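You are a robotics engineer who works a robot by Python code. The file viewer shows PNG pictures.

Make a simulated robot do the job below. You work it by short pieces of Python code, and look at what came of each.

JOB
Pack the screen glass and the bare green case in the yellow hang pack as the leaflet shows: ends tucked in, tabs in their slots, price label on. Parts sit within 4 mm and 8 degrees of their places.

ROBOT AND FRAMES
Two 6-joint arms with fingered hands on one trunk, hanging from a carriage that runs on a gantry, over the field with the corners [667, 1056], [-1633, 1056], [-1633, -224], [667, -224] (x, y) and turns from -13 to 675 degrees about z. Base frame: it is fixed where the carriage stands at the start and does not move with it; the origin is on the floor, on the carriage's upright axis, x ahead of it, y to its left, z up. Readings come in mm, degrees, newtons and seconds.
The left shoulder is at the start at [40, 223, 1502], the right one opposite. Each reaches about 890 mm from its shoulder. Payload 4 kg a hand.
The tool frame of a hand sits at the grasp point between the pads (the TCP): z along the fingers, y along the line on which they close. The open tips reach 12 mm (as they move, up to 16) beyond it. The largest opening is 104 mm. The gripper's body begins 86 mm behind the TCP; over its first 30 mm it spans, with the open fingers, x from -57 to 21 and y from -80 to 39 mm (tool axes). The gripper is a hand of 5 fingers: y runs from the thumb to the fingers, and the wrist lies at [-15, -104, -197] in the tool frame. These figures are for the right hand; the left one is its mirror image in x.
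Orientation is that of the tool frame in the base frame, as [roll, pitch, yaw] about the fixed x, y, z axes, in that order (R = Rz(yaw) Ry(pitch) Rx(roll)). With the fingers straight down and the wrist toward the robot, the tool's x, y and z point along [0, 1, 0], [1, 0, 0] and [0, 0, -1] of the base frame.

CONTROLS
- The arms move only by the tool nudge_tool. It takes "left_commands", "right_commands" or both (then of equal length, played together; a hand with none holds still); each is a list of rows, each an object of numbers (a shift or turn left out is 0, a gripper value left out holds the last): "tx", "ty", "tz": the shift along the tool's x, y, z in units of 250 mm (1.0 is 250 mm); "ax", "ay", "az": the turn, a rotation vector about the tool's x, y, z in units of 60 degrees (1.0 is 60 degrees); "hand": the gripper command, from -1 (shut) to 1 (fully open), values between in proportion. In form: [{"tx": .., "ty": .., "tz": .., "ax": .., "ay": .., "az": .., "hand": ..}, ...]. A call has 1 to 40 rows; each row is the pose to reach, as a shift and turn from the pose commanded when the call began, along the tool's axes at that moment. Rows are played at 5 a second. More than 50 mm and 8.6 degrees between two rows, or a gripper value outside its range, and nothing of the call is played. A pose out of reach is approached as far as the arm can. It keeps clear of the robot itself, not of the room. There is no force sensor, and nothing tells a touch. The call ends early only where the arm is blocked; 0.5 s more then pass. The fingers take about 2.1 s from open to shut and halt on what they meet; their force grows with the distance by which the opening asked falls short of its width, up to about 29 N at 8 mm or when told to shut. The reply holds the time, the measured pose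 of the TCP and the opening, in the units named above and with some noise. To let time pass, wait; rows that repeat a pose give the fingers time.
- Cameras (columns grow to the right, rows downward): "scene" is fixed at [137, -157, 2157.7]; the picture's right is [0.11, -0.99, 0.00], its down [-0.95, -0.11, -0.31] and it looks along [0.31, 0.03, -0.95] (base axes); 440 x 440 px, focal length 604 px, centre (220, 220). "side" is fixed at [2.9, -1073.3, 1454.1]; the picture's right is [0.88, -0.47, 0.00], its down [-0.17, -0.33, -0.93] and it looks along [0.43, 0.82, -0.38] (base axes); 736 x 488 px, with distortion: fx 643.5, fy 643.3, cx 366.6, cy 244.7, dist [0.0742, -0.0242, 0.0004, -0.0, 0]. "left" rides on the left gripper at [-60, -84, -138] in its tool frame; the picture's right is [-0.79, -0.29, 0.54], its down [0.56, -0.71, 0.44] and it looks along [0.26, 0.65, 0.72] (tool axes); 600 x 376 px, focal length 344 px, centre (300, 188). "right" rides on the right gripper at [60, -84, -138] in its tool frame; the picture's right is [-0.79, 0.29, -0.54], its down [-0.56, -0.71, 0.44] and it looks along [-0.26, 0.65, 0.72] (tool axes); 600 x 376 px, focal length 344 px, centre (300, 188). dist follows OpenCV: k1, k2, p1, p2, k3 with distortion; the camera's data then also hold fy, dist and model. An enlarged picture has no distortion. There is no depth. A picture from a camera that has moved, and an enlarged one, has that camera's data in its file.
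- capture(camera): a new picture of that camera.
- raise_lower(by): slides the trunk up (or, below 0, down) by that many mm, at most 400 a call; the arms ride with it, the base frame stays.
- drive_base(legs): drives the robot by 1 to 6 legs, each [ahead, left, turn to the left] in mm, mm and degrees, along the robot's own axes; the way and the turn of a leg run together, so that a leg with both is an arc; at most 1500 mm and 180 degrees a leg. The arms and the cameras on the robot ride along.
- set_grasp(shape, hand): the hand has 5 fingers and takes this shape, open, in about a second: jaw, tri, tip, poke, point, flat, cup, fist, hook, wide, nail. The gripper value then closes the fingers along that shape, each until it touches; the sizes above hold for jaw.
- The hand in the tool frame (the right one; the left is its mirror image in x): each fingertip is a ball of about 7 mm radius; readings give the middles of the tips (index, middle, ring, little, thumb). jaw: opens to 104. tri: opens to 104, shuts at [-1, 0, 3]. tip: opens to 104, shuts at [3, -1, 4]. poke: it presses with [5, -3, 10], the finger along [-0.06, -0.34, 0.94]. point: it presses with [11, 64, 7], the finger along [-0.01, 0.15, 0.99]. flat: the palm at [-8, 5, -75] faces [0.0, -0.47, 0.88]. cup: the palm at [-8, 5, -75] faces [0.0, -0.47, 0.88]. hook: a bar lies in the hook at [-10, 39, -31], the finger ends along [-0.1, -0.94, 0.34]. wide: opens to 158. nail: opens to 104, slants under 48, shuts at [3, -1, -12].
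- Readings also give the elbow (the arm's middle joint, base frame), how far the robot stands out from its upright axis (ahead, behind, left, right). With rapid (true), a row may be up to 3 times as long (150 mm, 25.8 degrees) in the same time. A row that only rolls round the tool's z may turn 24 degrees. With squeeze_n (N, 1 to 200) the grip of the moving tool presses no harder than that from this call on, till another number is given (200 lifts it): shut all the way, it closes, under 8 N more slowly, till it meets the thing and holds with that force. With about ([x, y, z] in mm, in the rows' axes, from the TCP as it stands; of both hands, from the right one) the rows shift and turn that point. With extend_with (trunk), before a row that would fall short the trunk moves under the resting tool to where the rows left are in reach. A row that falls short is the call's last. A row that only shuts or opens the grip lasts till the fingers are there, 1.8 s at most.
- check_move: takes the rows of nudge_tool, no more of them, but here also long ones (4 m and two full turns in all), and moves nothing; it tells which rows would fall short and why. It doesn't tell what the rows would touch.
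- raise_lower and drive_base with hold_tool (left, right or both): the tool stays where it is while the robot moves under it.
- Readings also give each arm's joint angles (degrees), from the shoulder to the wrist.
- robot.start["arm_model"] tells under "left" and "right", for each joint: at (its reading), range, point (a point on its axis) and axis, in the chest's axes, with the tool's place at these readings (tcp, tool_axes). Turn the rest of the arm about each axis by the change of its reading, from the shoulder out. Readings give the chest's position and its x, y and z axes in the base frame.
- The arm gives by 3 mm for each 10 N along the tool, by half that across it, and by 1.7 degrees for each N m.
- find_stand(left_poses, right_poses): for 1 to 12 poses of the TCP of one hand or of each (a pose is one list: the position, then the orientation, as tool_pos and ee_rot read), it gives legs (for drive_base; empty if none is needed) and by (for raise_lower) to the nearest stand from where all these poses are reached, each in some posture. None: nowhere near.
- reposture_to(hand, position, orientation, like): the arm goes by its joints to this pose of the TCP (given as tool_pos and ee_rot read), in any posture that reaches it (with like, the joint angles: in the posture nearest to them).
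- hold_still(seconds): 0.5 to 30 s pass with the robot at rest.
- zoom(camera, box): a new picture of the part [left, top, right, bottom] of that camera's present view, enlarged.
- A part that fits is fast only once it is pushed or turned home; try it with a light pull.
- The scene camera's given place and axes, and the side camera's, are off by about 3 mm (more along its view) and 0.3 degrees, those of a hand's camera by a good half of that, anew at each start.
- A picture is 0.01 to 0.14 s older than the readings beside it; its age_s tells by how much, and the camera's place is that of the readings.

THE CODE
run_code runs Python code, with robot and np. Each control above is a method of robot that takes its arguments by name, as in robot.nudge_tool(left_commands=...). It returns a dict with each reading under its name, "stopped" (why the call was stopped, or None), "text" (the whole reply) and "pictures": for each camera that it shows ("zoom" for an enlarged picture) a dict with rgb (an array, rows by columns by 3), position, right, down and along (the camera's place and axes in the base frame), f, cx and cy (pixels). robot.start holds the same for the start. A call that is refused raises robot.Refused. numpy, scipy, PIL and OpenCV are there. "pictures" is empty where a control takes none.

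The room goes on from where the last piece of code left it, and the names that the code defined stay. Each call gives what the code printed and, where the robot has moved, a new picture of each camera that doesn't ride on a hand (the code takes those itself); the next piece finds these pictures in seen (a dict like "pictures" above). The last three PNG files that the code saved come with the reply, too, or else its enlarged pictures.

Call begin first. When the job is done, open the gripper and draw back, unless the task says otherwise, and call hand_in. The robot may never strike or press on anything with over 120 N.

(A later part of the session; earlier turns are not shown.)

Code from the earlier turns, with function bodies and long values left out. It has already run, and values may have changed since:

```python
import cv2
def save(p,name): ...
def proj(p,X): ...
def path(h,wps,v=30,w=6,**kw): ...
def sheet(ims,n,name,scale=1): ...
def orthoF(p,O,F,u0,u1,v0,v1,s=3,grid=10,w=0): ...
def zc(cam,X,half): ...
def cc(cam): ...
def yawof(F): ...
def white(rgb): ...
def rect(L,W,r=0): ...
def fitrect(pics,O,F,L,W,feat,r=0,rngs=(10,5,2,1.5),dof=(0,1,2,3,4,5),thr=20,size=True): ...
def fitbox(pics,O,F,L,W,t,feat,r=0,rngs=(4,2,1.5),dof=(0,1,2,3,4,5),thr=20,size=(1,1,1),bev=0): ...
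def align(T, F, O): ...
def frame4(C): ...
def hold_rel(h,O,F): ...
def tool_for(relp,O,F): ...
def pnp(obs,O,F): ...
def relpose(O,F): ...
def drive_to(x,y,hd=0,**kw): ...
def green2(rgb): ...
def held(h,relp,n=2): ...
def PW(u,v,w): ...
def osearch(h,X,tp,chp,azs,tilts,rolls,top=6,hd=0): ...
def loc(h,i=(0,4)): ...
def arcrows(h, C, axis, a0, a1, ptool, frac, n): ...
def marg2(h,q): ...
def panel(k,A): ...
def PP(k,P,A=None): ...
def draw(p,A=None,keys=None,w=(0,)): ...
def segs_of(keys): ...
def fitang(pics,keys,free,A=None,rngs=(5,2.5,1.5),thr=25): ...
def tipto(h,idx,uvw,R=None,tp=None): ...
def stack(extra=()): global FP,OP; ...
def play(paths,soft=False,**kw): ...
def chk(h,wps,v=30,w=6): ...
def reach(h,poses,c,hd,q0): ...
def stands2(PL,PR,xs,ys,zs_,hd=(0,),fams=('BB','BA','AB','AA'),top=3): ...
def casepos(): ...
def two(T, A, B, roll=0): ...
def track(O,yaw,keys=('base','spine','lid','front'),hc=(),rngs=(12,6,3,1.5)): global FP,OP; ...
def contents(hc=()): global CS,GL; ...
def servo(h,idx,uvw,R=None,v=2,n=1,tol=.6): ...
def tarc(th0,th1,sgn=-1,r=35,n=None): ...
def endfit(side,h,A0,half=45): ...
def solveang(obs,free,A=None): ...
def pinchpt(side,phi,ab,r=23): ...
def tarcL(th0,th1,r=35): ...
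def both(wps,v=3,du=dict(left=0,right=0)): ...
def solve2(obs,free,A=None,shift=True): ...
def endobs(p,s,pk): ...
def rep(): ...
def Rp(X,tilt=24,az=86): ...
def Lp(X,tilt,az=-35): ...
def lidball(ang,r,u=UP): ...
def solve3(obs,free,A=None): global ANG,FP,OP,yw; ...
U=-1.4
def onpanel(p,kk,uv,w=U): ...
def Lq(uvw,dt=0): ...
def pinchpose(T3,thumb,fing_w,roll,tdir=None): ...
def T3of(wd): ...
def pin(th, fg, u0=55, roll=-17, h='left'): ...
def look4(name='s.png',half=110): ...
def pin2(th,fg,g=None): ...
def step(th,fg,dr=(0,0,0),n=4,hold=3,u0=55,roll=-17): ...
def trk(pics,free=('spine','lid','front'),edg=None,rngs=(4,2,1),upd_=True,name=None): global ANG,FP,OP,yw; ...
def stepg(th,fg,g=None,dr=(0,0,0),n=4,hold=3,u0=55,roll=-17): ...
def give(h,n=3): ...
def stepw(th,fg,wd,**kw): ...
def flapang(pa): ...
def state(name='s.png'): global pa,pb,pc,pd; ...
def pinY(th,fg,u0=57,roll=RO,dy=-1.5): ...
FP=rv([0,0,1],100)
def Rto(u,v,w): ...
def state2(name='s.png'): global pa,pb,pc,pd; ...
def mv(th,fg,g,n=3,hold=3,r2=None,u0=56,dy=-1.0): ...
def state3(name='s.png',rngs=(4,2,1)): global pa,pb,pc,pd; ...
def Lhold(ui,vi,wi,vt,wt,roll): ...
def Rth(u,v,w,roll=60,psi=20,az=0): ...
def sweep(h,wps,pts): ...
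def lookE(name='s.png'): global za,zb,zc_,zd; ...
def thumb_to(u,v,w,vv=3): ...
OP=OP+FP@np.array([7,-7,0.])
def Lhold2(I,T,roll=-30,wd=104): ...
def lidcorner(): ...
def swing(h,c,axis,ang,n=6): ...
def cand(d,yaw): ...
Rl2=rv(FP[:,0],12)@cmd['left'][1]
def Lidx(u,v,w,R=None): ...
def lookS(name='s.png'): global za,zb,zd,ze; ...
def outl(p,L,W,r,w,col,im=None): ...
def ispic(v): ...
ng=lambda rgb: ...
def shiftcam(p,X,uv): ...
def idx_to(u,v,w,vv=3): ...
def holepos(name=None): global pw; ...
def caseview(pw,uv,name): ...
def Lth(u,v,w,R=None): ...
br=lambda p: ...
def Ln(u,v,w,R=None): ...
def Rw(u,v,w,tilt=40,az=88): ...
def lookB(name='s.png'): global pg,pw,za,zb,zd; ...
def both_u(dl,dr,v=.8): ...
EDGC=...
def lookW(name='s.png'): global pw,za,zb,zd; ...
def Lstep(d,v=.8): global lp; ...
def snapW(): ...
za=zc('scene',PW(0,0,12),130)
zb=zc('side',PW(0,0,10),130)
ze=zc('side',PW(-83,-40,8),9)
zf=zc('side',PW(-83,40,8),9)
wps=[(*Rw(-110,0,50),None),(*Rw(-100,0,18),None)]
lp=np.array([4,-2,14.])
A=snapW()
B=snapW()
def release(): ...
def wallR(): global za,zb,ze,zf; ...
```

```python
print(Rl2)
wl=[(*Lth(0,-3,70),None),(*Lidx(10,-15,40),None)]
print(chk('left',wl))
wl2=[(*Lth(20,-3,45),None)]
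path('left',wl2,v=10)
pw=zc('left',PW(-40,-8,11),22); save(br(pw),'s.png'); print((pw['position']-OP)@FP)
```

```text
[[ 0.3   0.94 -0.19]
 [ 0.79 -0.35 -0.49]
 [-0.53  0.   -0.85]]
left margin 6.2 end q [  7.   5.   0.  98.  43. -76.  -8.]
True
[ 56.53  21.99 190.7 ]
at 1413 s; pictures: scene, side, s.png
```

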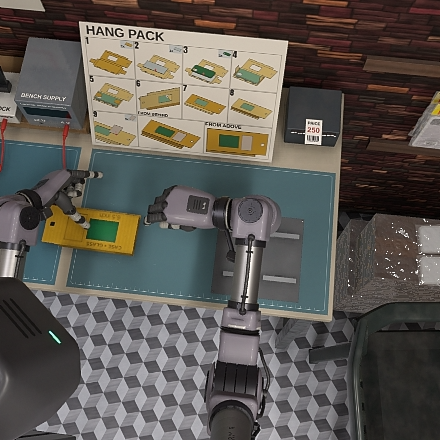

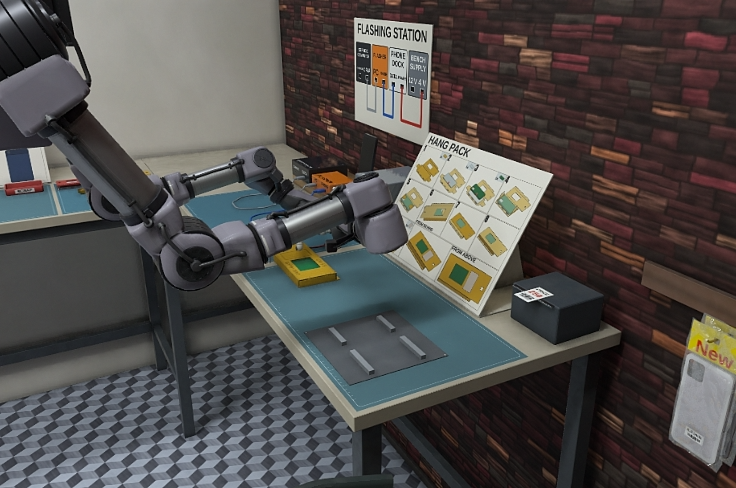

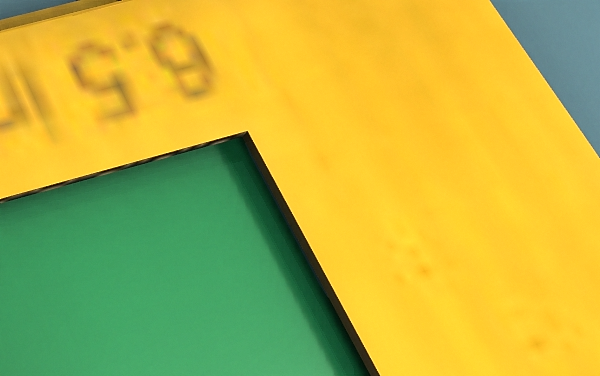

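```python
wps=[(*Rw(-110,0,50),None),(*Rw(-100,0,18),None)]
assert chk('right',wps)
path('left',[(*Lth(2,-4,40),None)],v=10)
path('right',wps,v=20); path('right',[(*Rw(-93,0,17.5),None)],v=3); give('right')
path('left',[(*Lth(2,-4,22),None)],v=5); path('left',[(*Lth(2,-4,14),None)],v=1); give('left')
path('right',[(*Rw(-90,0,17.5),None)],v=.8); give('right')
lp=np.array([2,-4,14.])
Lstep([-3,-1,-3]); Lstep([-4,-1,-3]); Lstep([-2,-1,-1],v=.3)
A=snapW()
for k in range(3): Lstep([-4,-.5,0],v=.08)
B=snapW(); sheet(A+B,3,'s.png')
release(); wallR()
```

```text
right margin 5.0 end q [ 28.  -6.   0.  57.  72. -84. -94.]
right give uvw [ 0.1  2.8 -1.7] rot uvw [ 0.2  -0.11  0.  ] tips [[-64.5, 8.7, 37.7], [-114.4, -7.7, 63.7], [-93.0, 2.9, 15.9]] w 22.3
left give uvw [-1.2  1.8  2.5] rot uvw [0.22 0.21 0.19] tips [[-6.3, -118.5, 19.9], [40.0, -56.5, 48.1], [1.9, -1.4, 17.0]] w 103.7
right give uvw [-0.2  2.3 -2. ] rot uvw [ 0.2  -0.11  0.  ] tips [[-61.7, 8.2, 37.5], [-111.6, -8.3, 63.5], [-90.3, 2.3, 15.7]] w 22.3
[-1. -5. 11.]
left give uvw [2.5 1.1 4.8] rot uvw [ 0.79  0.14 -0.03] tips [[-5.9, -120.2, 18.6], [40.6, -58.6, 47.5], [2.0, -1.8, 17.8]] w 97.3
right give uvw [-0.1  1.3 -2.1] rot uvw [ 0.2  -0.11  0.  ] tips [[-61.6, 7.2, 37.4], [-111.5, -9.3, 63.4], [-90.2, 1.3, 15.6]] w 23.1
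[-5. -6.  8.]
left give uvw [ 3.1 -1.   6.6] rot uvw [ 1.24 -0.05 -0.51] tips [[-9.8, -123.2, 16.9], [37.1, -62.3, 46.4], [-0.6, -5.1, 16.8]] w 97.0
right give uvw [ 0.1  1.7 -0.5] rot uvw [ 0.1 -0.1  0. ] tips [[-61.4, 7.6, 39.0], [-111.3, -8.8, 65.0], [-90.0, 1.7, 17.2]] w 21.3
[-7. -7.  7.]
left give uvw [ 2.3 -1.4  6.8] rot uvw [ 1.32  0.01 -0.32] tips [[-12.4, -124.6, 16.0], [34.3, -63.6, 45.6], [-3.0, -5.1, 16.6]] w 96.0
right give uvw [ 0.1  1.5 -0.6] rot uvw [ 0.1 -0.1  0. ] tips [[-61.4, 7.4, 38.9], [-111.3, -9.0, 64.9], [-90.0, 1.5, 17.1]] w 22.7
[-11.   -7.5   7. ]
left give uvw [ 3.8 -2.7  6.4] rot uvw [ 1.15  0.15 -0.2 ] tips [[-14.7, -126.4, 15.9], [31.9, -65.2, 45.2], [-5.6, -6.9, 15.8]] w 98.0
right give uvw [ 0.   1.4 -0.4] rot uvw [ 0.2  -0.01  0.  ] tips [[-61.5, 7.3, 39.0], [-111.3, -9.2, 65.2], [-90.1, 1.5, 17.3]] w 22.3
[-15.  -8.   7.]
left give uvw [ 3.3 -2.2  7.5] rot uvw [ 1.27  0.2  -0.29] tips [[-19.4, -126.4, 16.9], [27.4, -65.3, 46.2], [-11.0, -8.2, 18.1]] w 95.6
right give uvw [-0.3 -0.1 -1.2] rot uvw [ 0.2  -0.01  0.1 ] tips [[-61.9, 5.8, 38.2], [-111.7, -10.7, 64.4], [-90.5, -0.1, 16.5]] w 22.0
[-19.   -8.5   7. ]
left give uvw [ 2.1 -2.   7.5] rot uvw [ 1.15  0.25 -0.05] tips [[-24.3, -126.7, 16.9], [22.3, -65.4, 46.1], [-16.0, -9.5, 17.5]] w 97.1
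right give uvw [-0.1  0.1 -1.3] rot uvw [0.2  0.09 0.  ] tips [[-61.7, 6.0, 38.1], [-111.5, -10.5, 64.3], [-90.3, 0.1, 16.4]] w 23.0
[493.2 164.3 863.4] 88.8 {} n 228 med 0.22
90 [[412.0, 603.0], [407.0, 254.0]]
100 [[412.0, 603.0], [380.0, 234.0]]
110 [[412.0, 603.0], [354.0, 226.0]]
at 1481 s; pictures: scene, side, s.png, e.png
```

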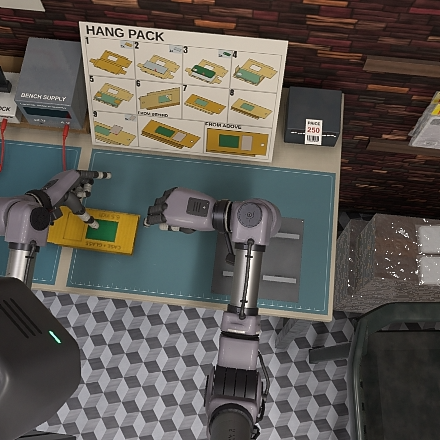

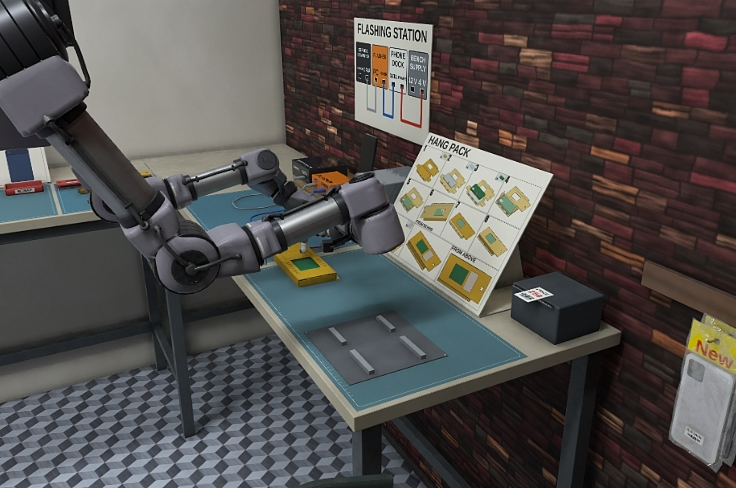

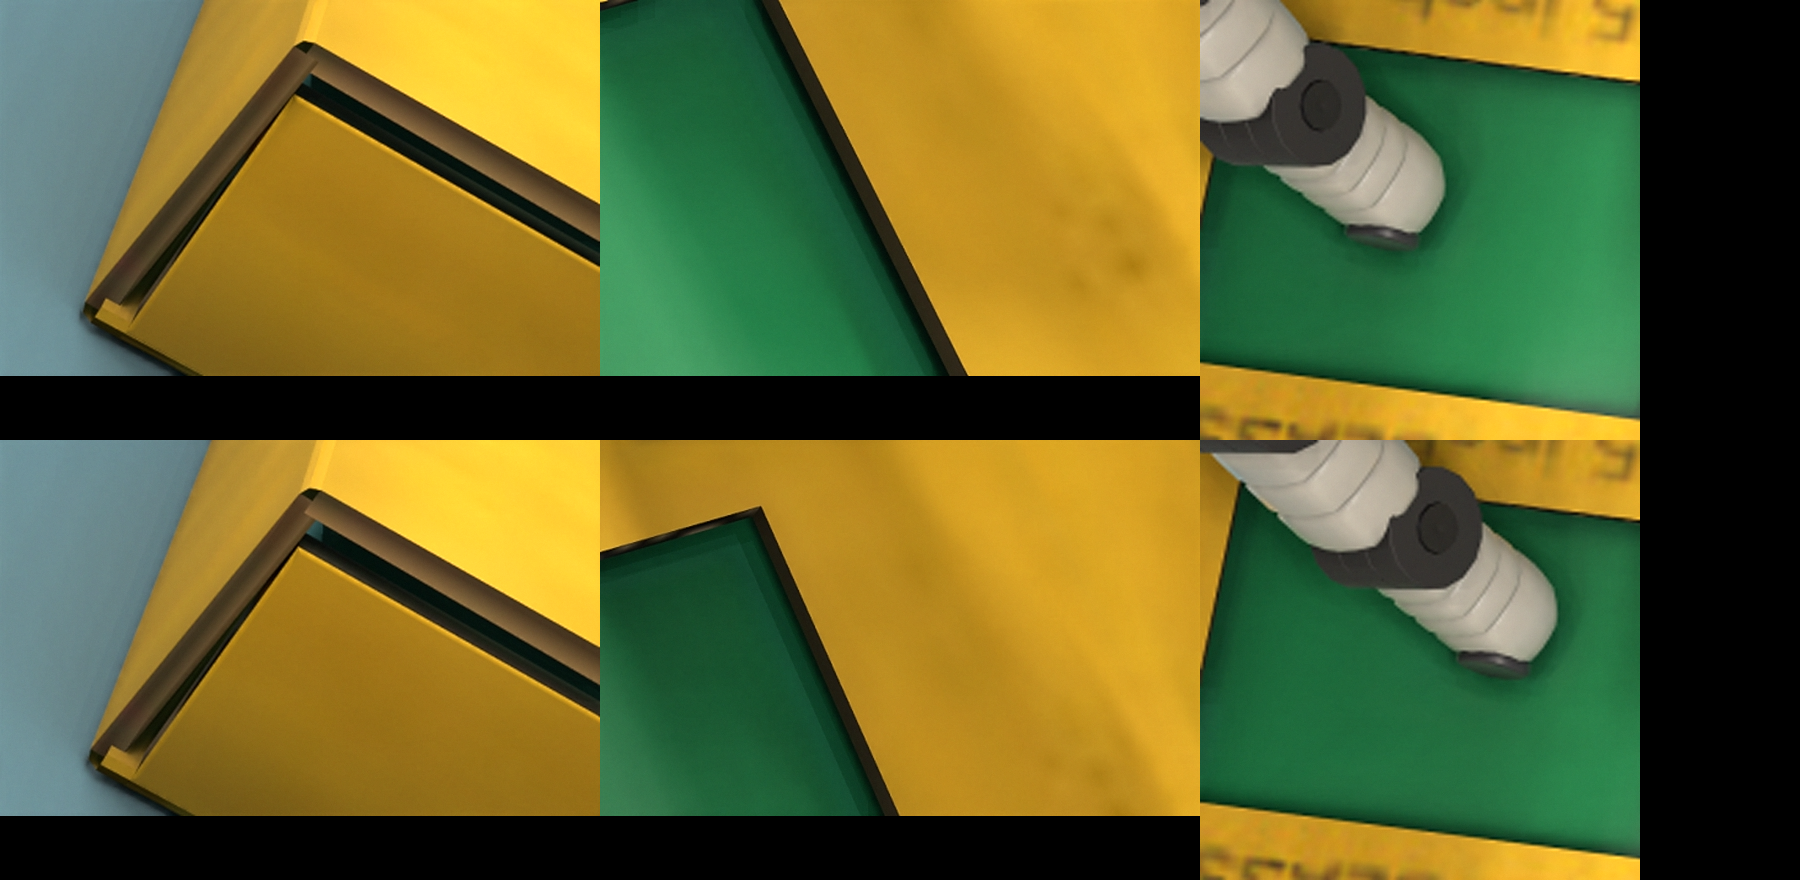

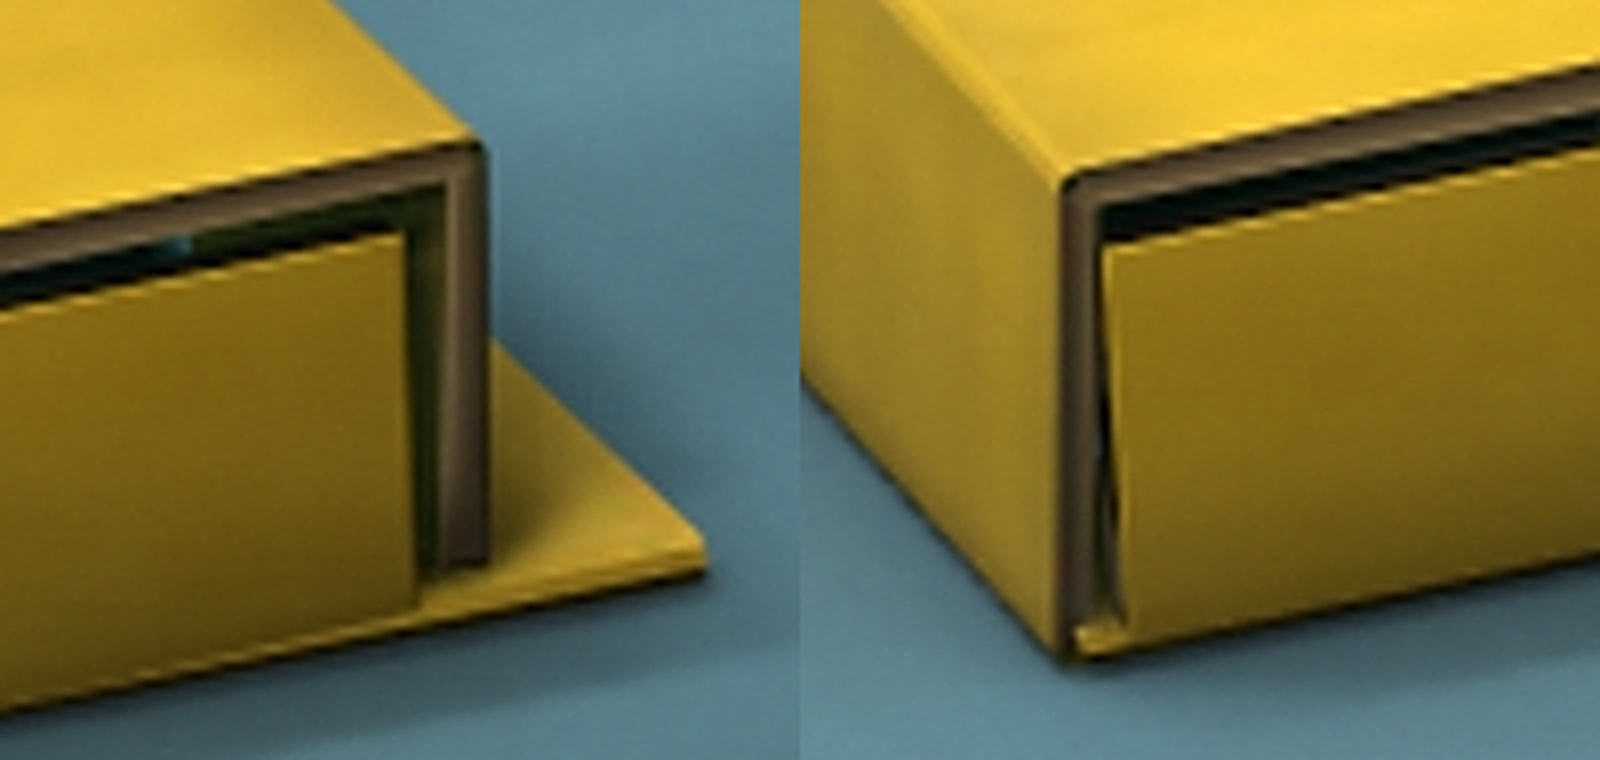

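```python
path('left',[(*Lth(0,-4,22),None)],v=5); path('left',[(*Lth(0,-4,15),None)],v=1); give('left')
lp=np.array([0,-4,15.])
def snapC(): return [br(zc('left',PW(-41,-8,12),14)),br(zc('scene',PW(-10,-3,12),40))]
def Lstep1(d,v=.5):
    global lp
    lp=lp+d; path('left',[(*Lth(*lp),None)],v=v); print(lp); give('left',2)
A=snapC(); Lstep1([2.5,0,0]); B=snapC(); Lstep1([2,0,0]); C=snapC()
sheet([A[0],B[0],C[0],A[1],B[1],C[1]],3,'s.png')
```

```text
left give uvw [0.8 1.4 1.8] rot uvw [-0.05  0.17  0.12] tips [[-6.0, -118.9, 20.5], [40.1, -56.7, 48.4], [1.4, -2.9, 16.8]] w 99.6
[ 2.5 -4.  15. ]
left give uvw [-0.1 -0.   1.3] rot uvw [-0.01  0.21  0.17] tips [[-4.3, -120.3, 19.9], [41.7, -58.0, 47.9], [5.4, -0.3, 17.8]] w 101.2
[ 4.5 -4.  15. ]
left give uvw [-0.7  1.5 -0.7] rot uvw [-0.13  0.15  0.11] tips [[-3.0, -118.8, 18.1], [43.0, -56.5, 46.0], [5.1, 1.7, 17.1]] w 99.6
at 1491 s; pictures: scene, side, s.png
```

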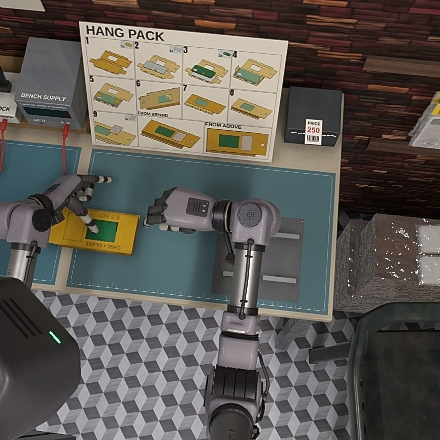

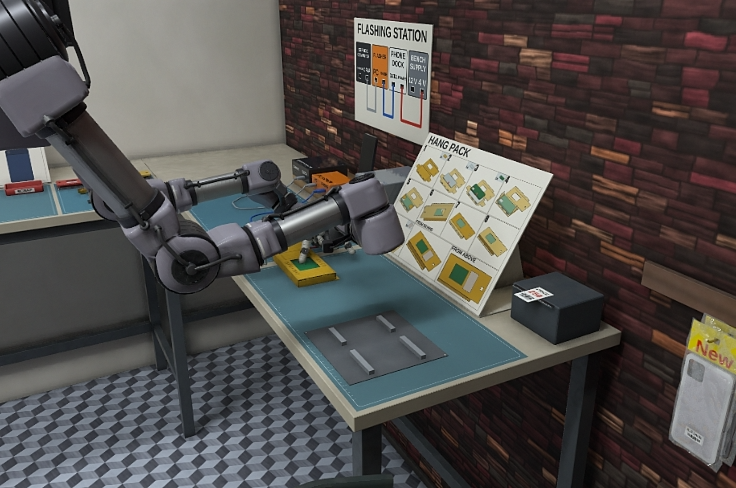

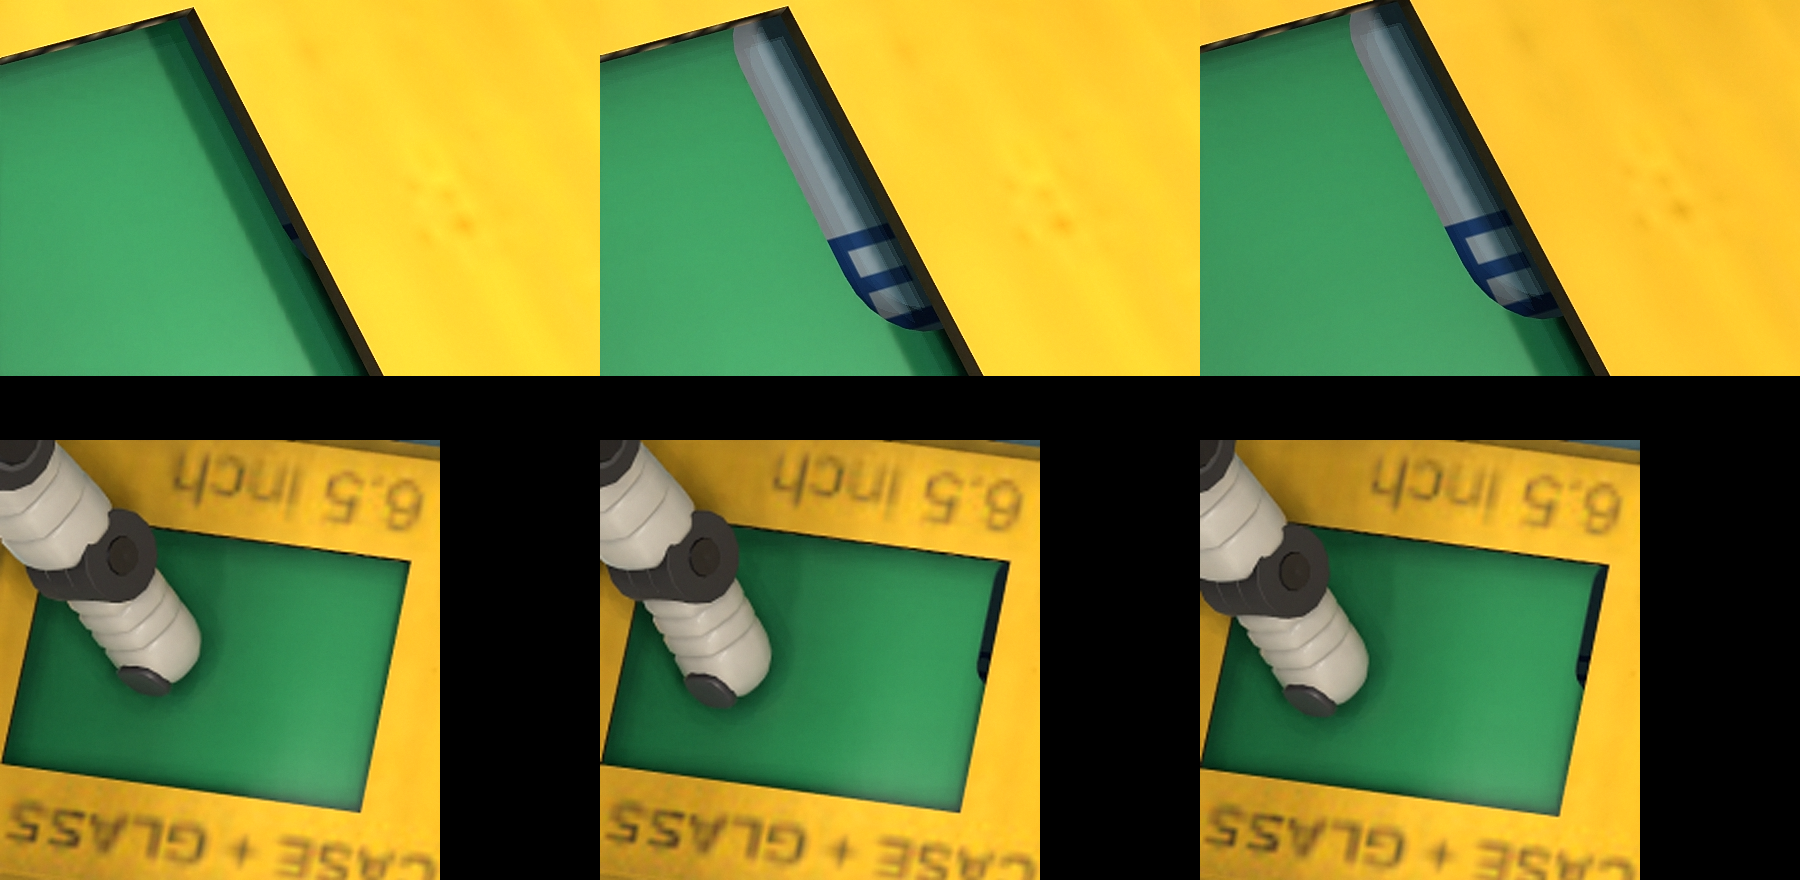

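```python
path('left',[(*Lth(4.5,-4,22),None)],v=1.5); path('left',[(*Lth(10,-4,42),None)],v=8)
za=zc('scene',PW(0,0,12),130); zb=zc('side',PW(0,0,10),130); trk([za,zb],free=(),edg=EDGC)
pw=zc('left',PW(-40,-3,12),32); save(br(pw),'s.png')
print(proj(pw,PP('lid',[[-41.1,126.4,U],[-41.1,78.65,U]])))
zs_=zc('scene',PW(-38,-3,12),28); save(br(zs_),'t.png')
```

```text
[492.4 164.5 863.4] 88.8 {} n 233 med 0.24
[[249.37 248.14]
 [410.09 561.49]]
at 1493 s; pictures: scene, side, s.png, t.png
```

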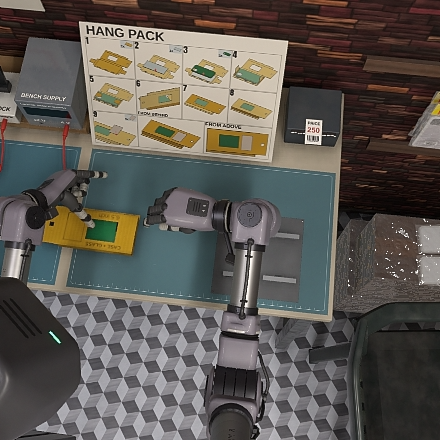

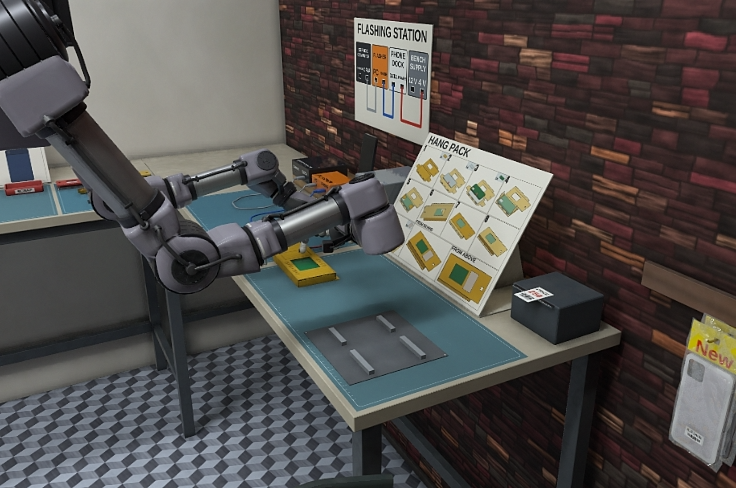

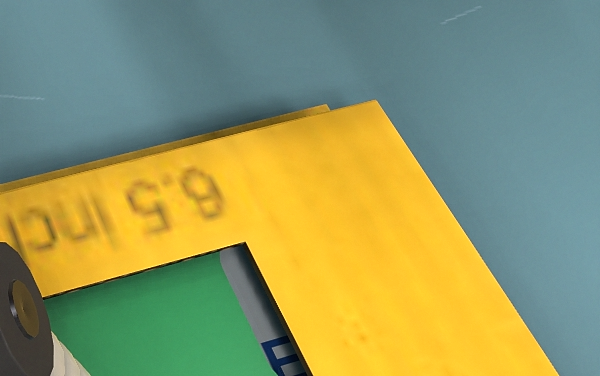

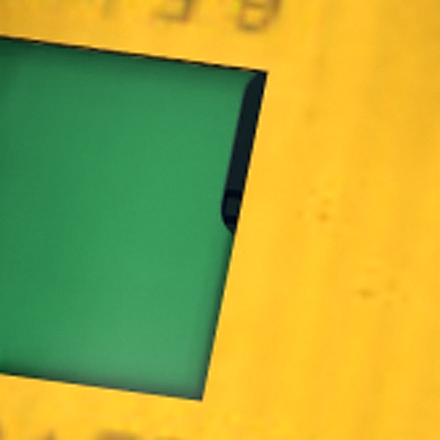

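```python
caseview(zs_,[[268,71.5],[203,400]],'t.png')
wl=[(*Lth(10,-3,70),None),(*Lidx(10,-15,60),None),(*Lidx(10,-15,45),None)]
assert chk('left',wl)
path('left',wl,v=20)
pw=zc('left',PW(-40,-3,12),32); save(br(pw),'s.png')
print(proj(pw,PP('lid',[[-41.1,126.4,U],[-41.1,78.65,U]])),(pw['position']-OP)@FP)
```

```text
cam shift [ 0.7 -0.2 -0. ] [-0.3  0.   0.3 -0. ]
left margin 8.0 end q [  7.   5.   0.  99.  43. -77.  -7.]
[[222.26  99.24]
 [424.71 258.92]] [ 89.58 108.06 187.31]
at 1495 s; pictures: scene, side, t.png, s.png
```

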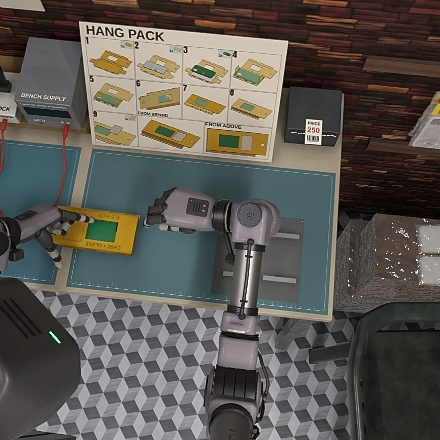

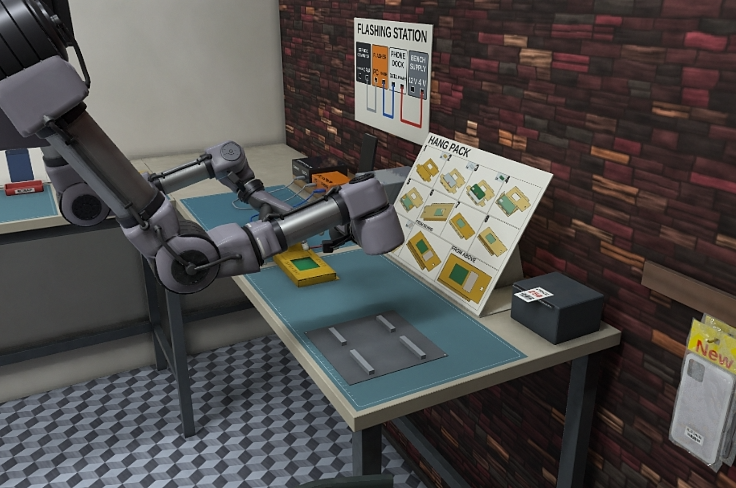

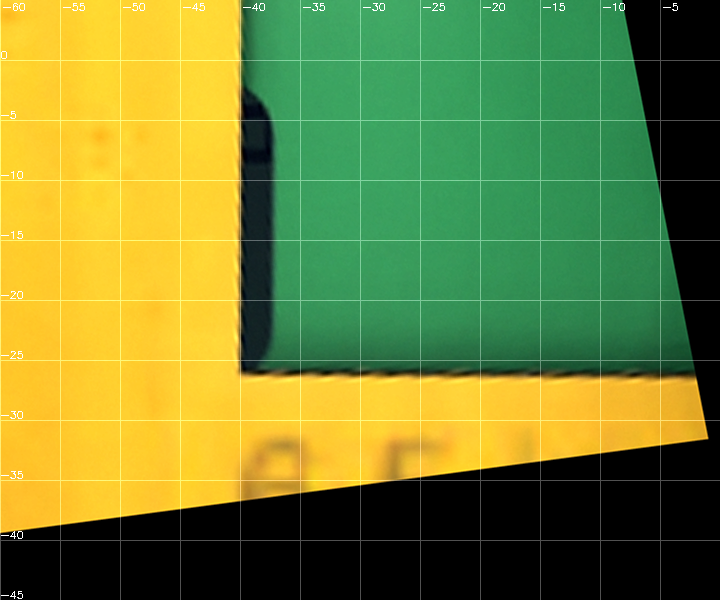

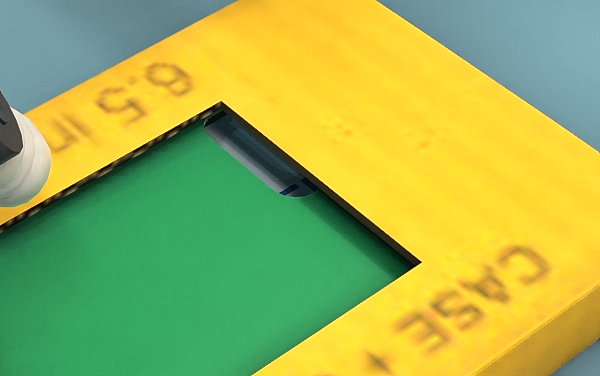

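```python
caseview(pw,[[221.5,100.5],[422,263]],'t.png')
```

```text
cam shift [-0.5 -0.2  0.2] [-1.   1.3  0.9 -1.1]
at 1495 s; pictures: t.png
```

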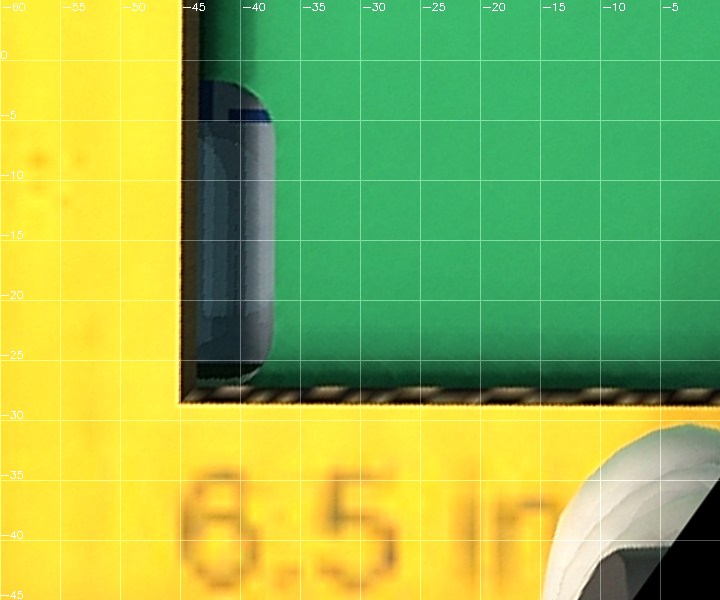

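```python
def autohole(name=None,cam='left'):
    global pw
    pw=zc(cam,PW(-40,-12,12),20)
    q=dict(pw)
    cw=(PP('lid',[[-41.1,126.4,U]])[0]-OP)@FP
    for it in range(2):
        s=12; im=orthoF(q,OP,FP,-50,-20,-35,0,s=s,grid=0,w=cw[2]).astype(float)
        yl=(im[...,0]-im[...,2]>70)&(im[...,0]>im[...,1]*.98)&(im[...,0]>120)
        u0=np.median([-50+np.argmin(yl[r])/s for r in range(int(12*s),int(20*s))])
        v0=np.median([-35+np.argmin(yl[::-1,c])/s for c in range(int(14*s),int(26*s))])
        q['position']=q['position']+FP@np.array([cw[0]-u0,cw[1]-v0,0])
    im=orthoF(q,OP,FP,-50,-25,-32,3,s=12,grid=5,w=11.5); im=np.clip(im.astype(float)*1.7,0,255).astype(np.uint8)
    # nominal hole outline
    def px(u,v): return int((u+50)*12),int((3-v)*12)
    r=4.5; pts=[px(-50,-5.5)]+[px(-41.2-r+r*np.sin(a),-5.5-r+r*np.cos(a)) for a in np.linspace(0,np.pi/2,10)]+[px(-41.2-r+r*np.cos(a),-30.4+r-r*np.sin(a)) for a in np.linspace(0,np.pi/2,10)]
    im=np.ascontiguousarray(im); cv2.polylines(im,[np.array(pts)],False,(255,0,0),1)
    print('shift',((q['position']-pw['position'])@FP).round(1)); return im
H0=autohole()
wl=[(*Lidx(10,-15,70),None),(*Lth(0,-4,70),None),(*Lth(0,-4,22),None)]
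assert chk('left',wl)
path('left',wl,v=15); H1=autohole()
path('left',[(*Lth(0,-4,16),None)],v=1); give('left'); lp=np.array([0,-4,16.]); H2=autohole()
Lstep1([-1.5,-1.5,0]); H3=autohole()
sheet([H0,H1,H2,H3],4,'s.png')
```

```text
shift [-0.4 -0.1  0. ]
left margin 6.5 end q [ 17.  -4.   0.  80.  29. -59.   7.]
shift [-2.5  0.2  0. ]
left give uvw [0.3 1.8 1.3] rot uvw [0.03 0.21 0.09] tips [[-6.4, -118.4, 20.9], [39.7, -56.2, 48.9], [0.6, -1.0, 18.3]] w 103.4
shift [-2.4 -0.3  0. ]
[-1.5 -5.5 16. ]
left give uvw [-0.7  2.4  0.4] rot uvw [0.23 0.12 0.09] tips [[-9.0, -119.4, 19.8], [37.1, -57.3, 48.1], [-1.0, -2.6, 18.3]] w 95.7
shift [-0.5  0.1  0. ]
at 1504 s; pictures: scene, side, s.png
```

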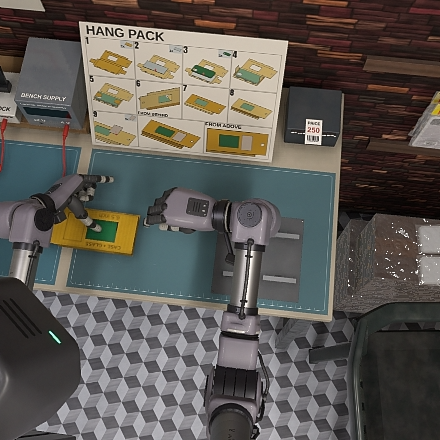

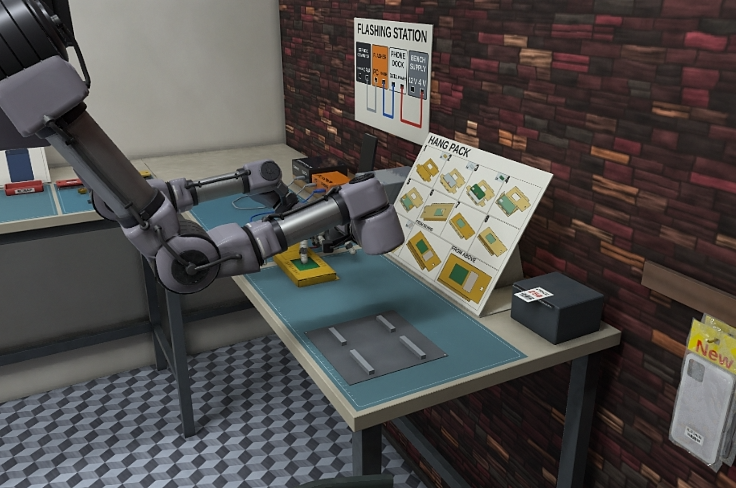

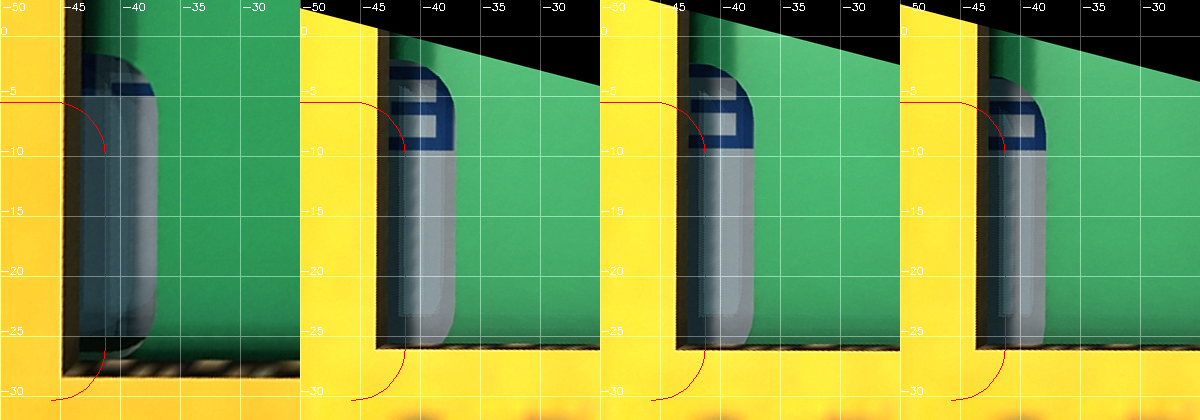

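```python
Lstep1([-1.5,-.8,-.3]); H1=autohole()
Lstep1([-1.2,-.6,0]); H2=autohole()
sheet([H3,H1,H2],3,'s.png',1.3)
```

```text
[-3.  -6.3 15.7]
left give uvw [0.2 1.4 2.5] rot uvw [0.27 0.12 0.16] tips [[-9.5, -121.2, 21.5], [36.5, -59.0, 49.9], [-3.5, -6.7, 17.9]] w 94.9
shift [-0.7 -0.4  0. ]
[-4.2 -6.9 15.7]
left give uvw [1.7 1.5 0.8] rot uvw [0.27 0.12 0.11] tips [[-9.2, -121.7, 19.8], [36.8, -59.5, 48.2], [-2.8, -7.8, 18.1]] w 93.6
shift [-1.6  0.3  0. ]
at 1510 s; pictures: scene, side, s.png
```

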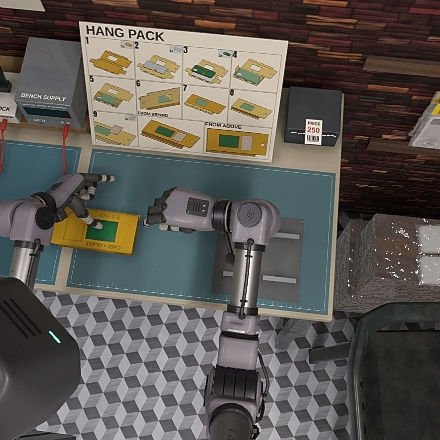

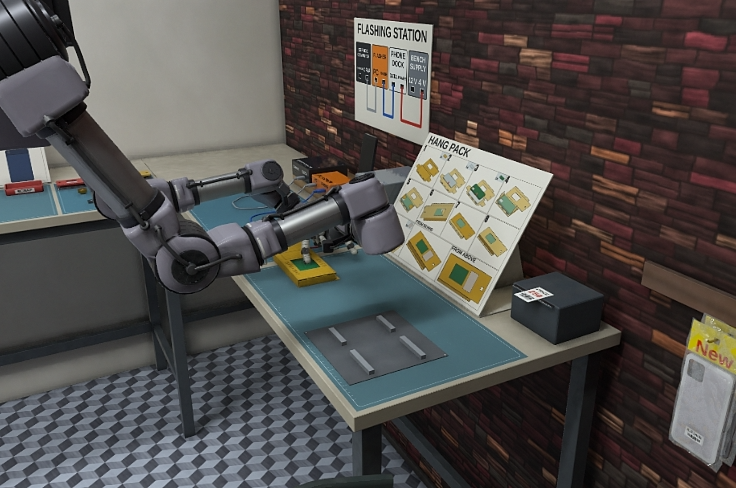

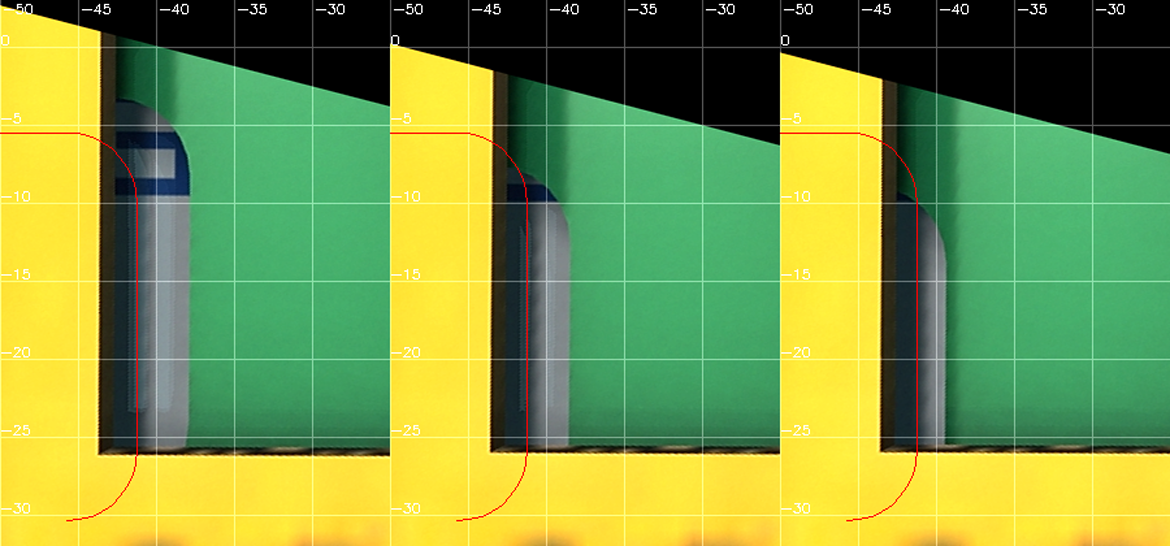

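```python
Lstep1([-1,1.2,0]); H1=autohole()
Lstep1([-.7,1.0,0]); H3=autohole()
sheet([H2,H1,H3],3,'s.png',1.3)
```

```text
[-5.2 -5.7 15.7]
left give uvw [0.9 0.9 0.7] rot uvw [0.27 0.12 0.11] tips [[-11.1, -121.1, 19.7], [35.0, -59.0, 48.1], [-4.6, -7.3, 17.4]] w 95.0
shift [-1.2  0.1  0. ]
[-5.9 -4.7 15.7]
left give uvw [0.5 1.  0.6] rot uvw [0.27 0.12 0.11] tips [[-12.1, -120.0, 19.6], [33.9, -57.9, 48.0], [-6.0, -6.7, 17.4]] w 95.3
shift [-1.2  0.1  0. ]
at 1517 s; pictures: scene, side, s.png
```

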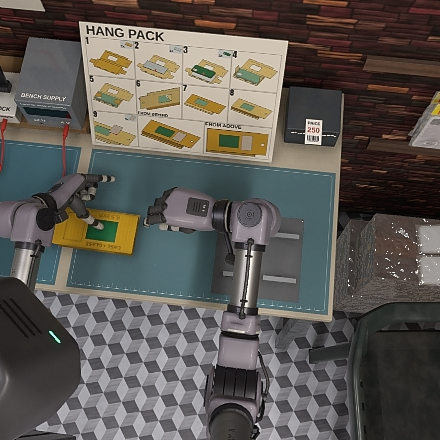

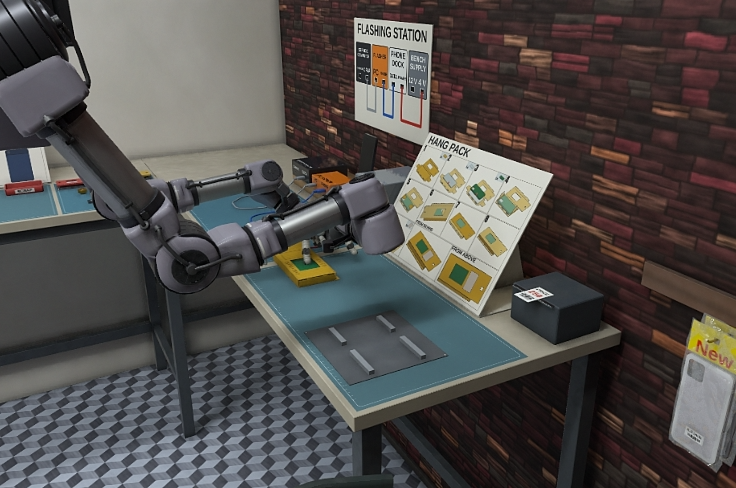

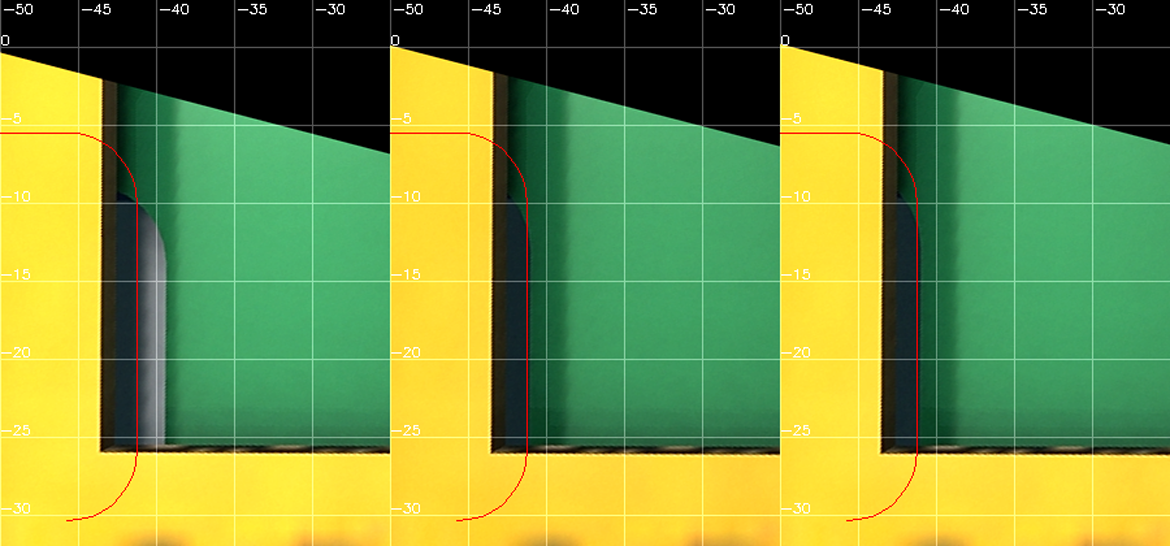

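```python
Lstep1([0.3,1.3,0]); H1=autohole()
Lstep1([0.2,1.0,0]); H2=autohole()
sheet([H3,H1,H2],3,'s.png',1.3)
```

```text
[-5.6 -3.4 15.7]
left give uvw [ 0.9 -1.1  1.9] rot uvw [0.27 0.32 0.21] tips [[-11.4, -120.8, 20.9], [34.7, -58.6, 49.1], [-6.1, -8.9, 18.7]] w 94.8
shift [-2.  -0.3  0. ]
[-5.4 -2.4 15.7]
left give uvw [0.9 1.1 1.7] rot uvw [0.19 0.21 0.17] tips [[-11.2, -117.5, 20.8], [34.8, -55.3, 49.0], [-4.5, -4.8, 18.3]] w 95.9
shift [0.  0.8 0. ]
at 1523 s; pictures: scene, side, s.png
```

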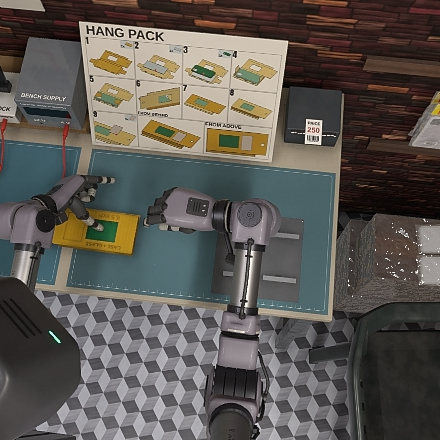

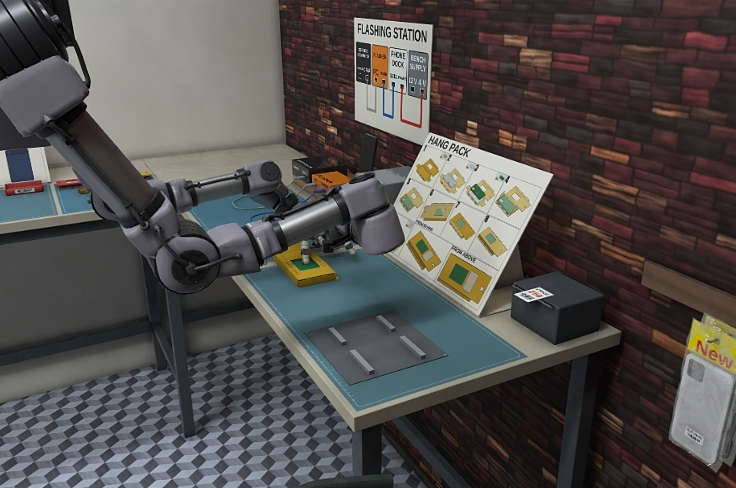

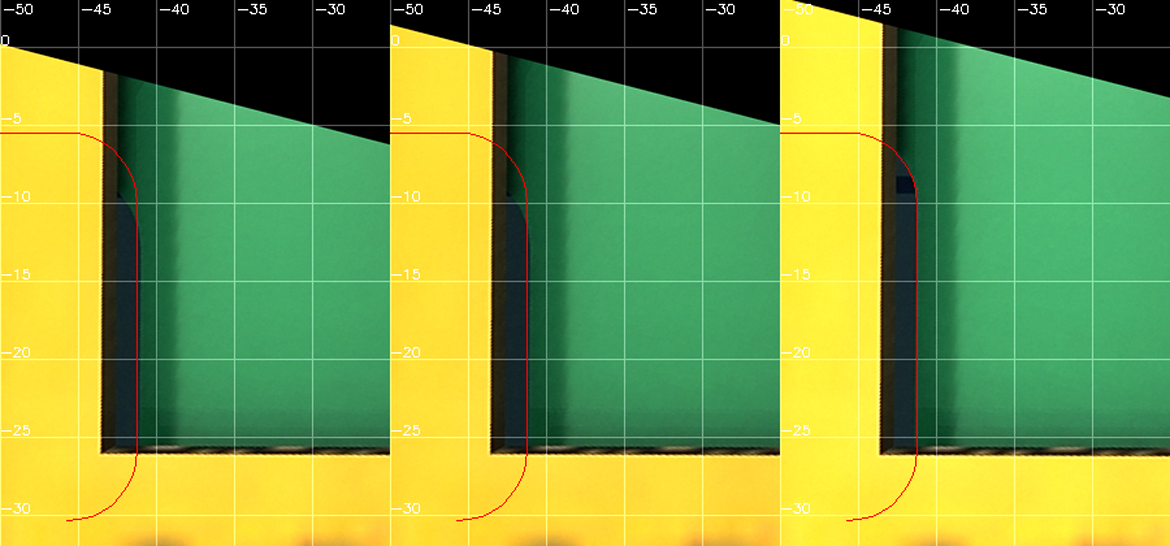

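```python
path('left',[(*Lth(lp[0],lp[1],30),None)],v=15); H1=autohole()
wl=[(*Lth(10,-3,70),None),(*Lidx(10,-15,60),None),(*Lidx(10,-15,45),None)]
path('left',wl,v=20)
za=zc('scene',PW(0,0,12),130); zb=zc('side',PW(0,0,10),130); trk([za,zb],free=(),edg=EDGC)
H3=autohole()
sheet([H2,H1,H3],3,'s.png',1.3)
```

```text
shift [-0.8  0.5  0. ]
[492.4 164.2 863.4] 89.0 {} n 233 med 0.23
shift [-2.   0.8  0. ]
at 1528 s; pictures: scene, side, s.png
```

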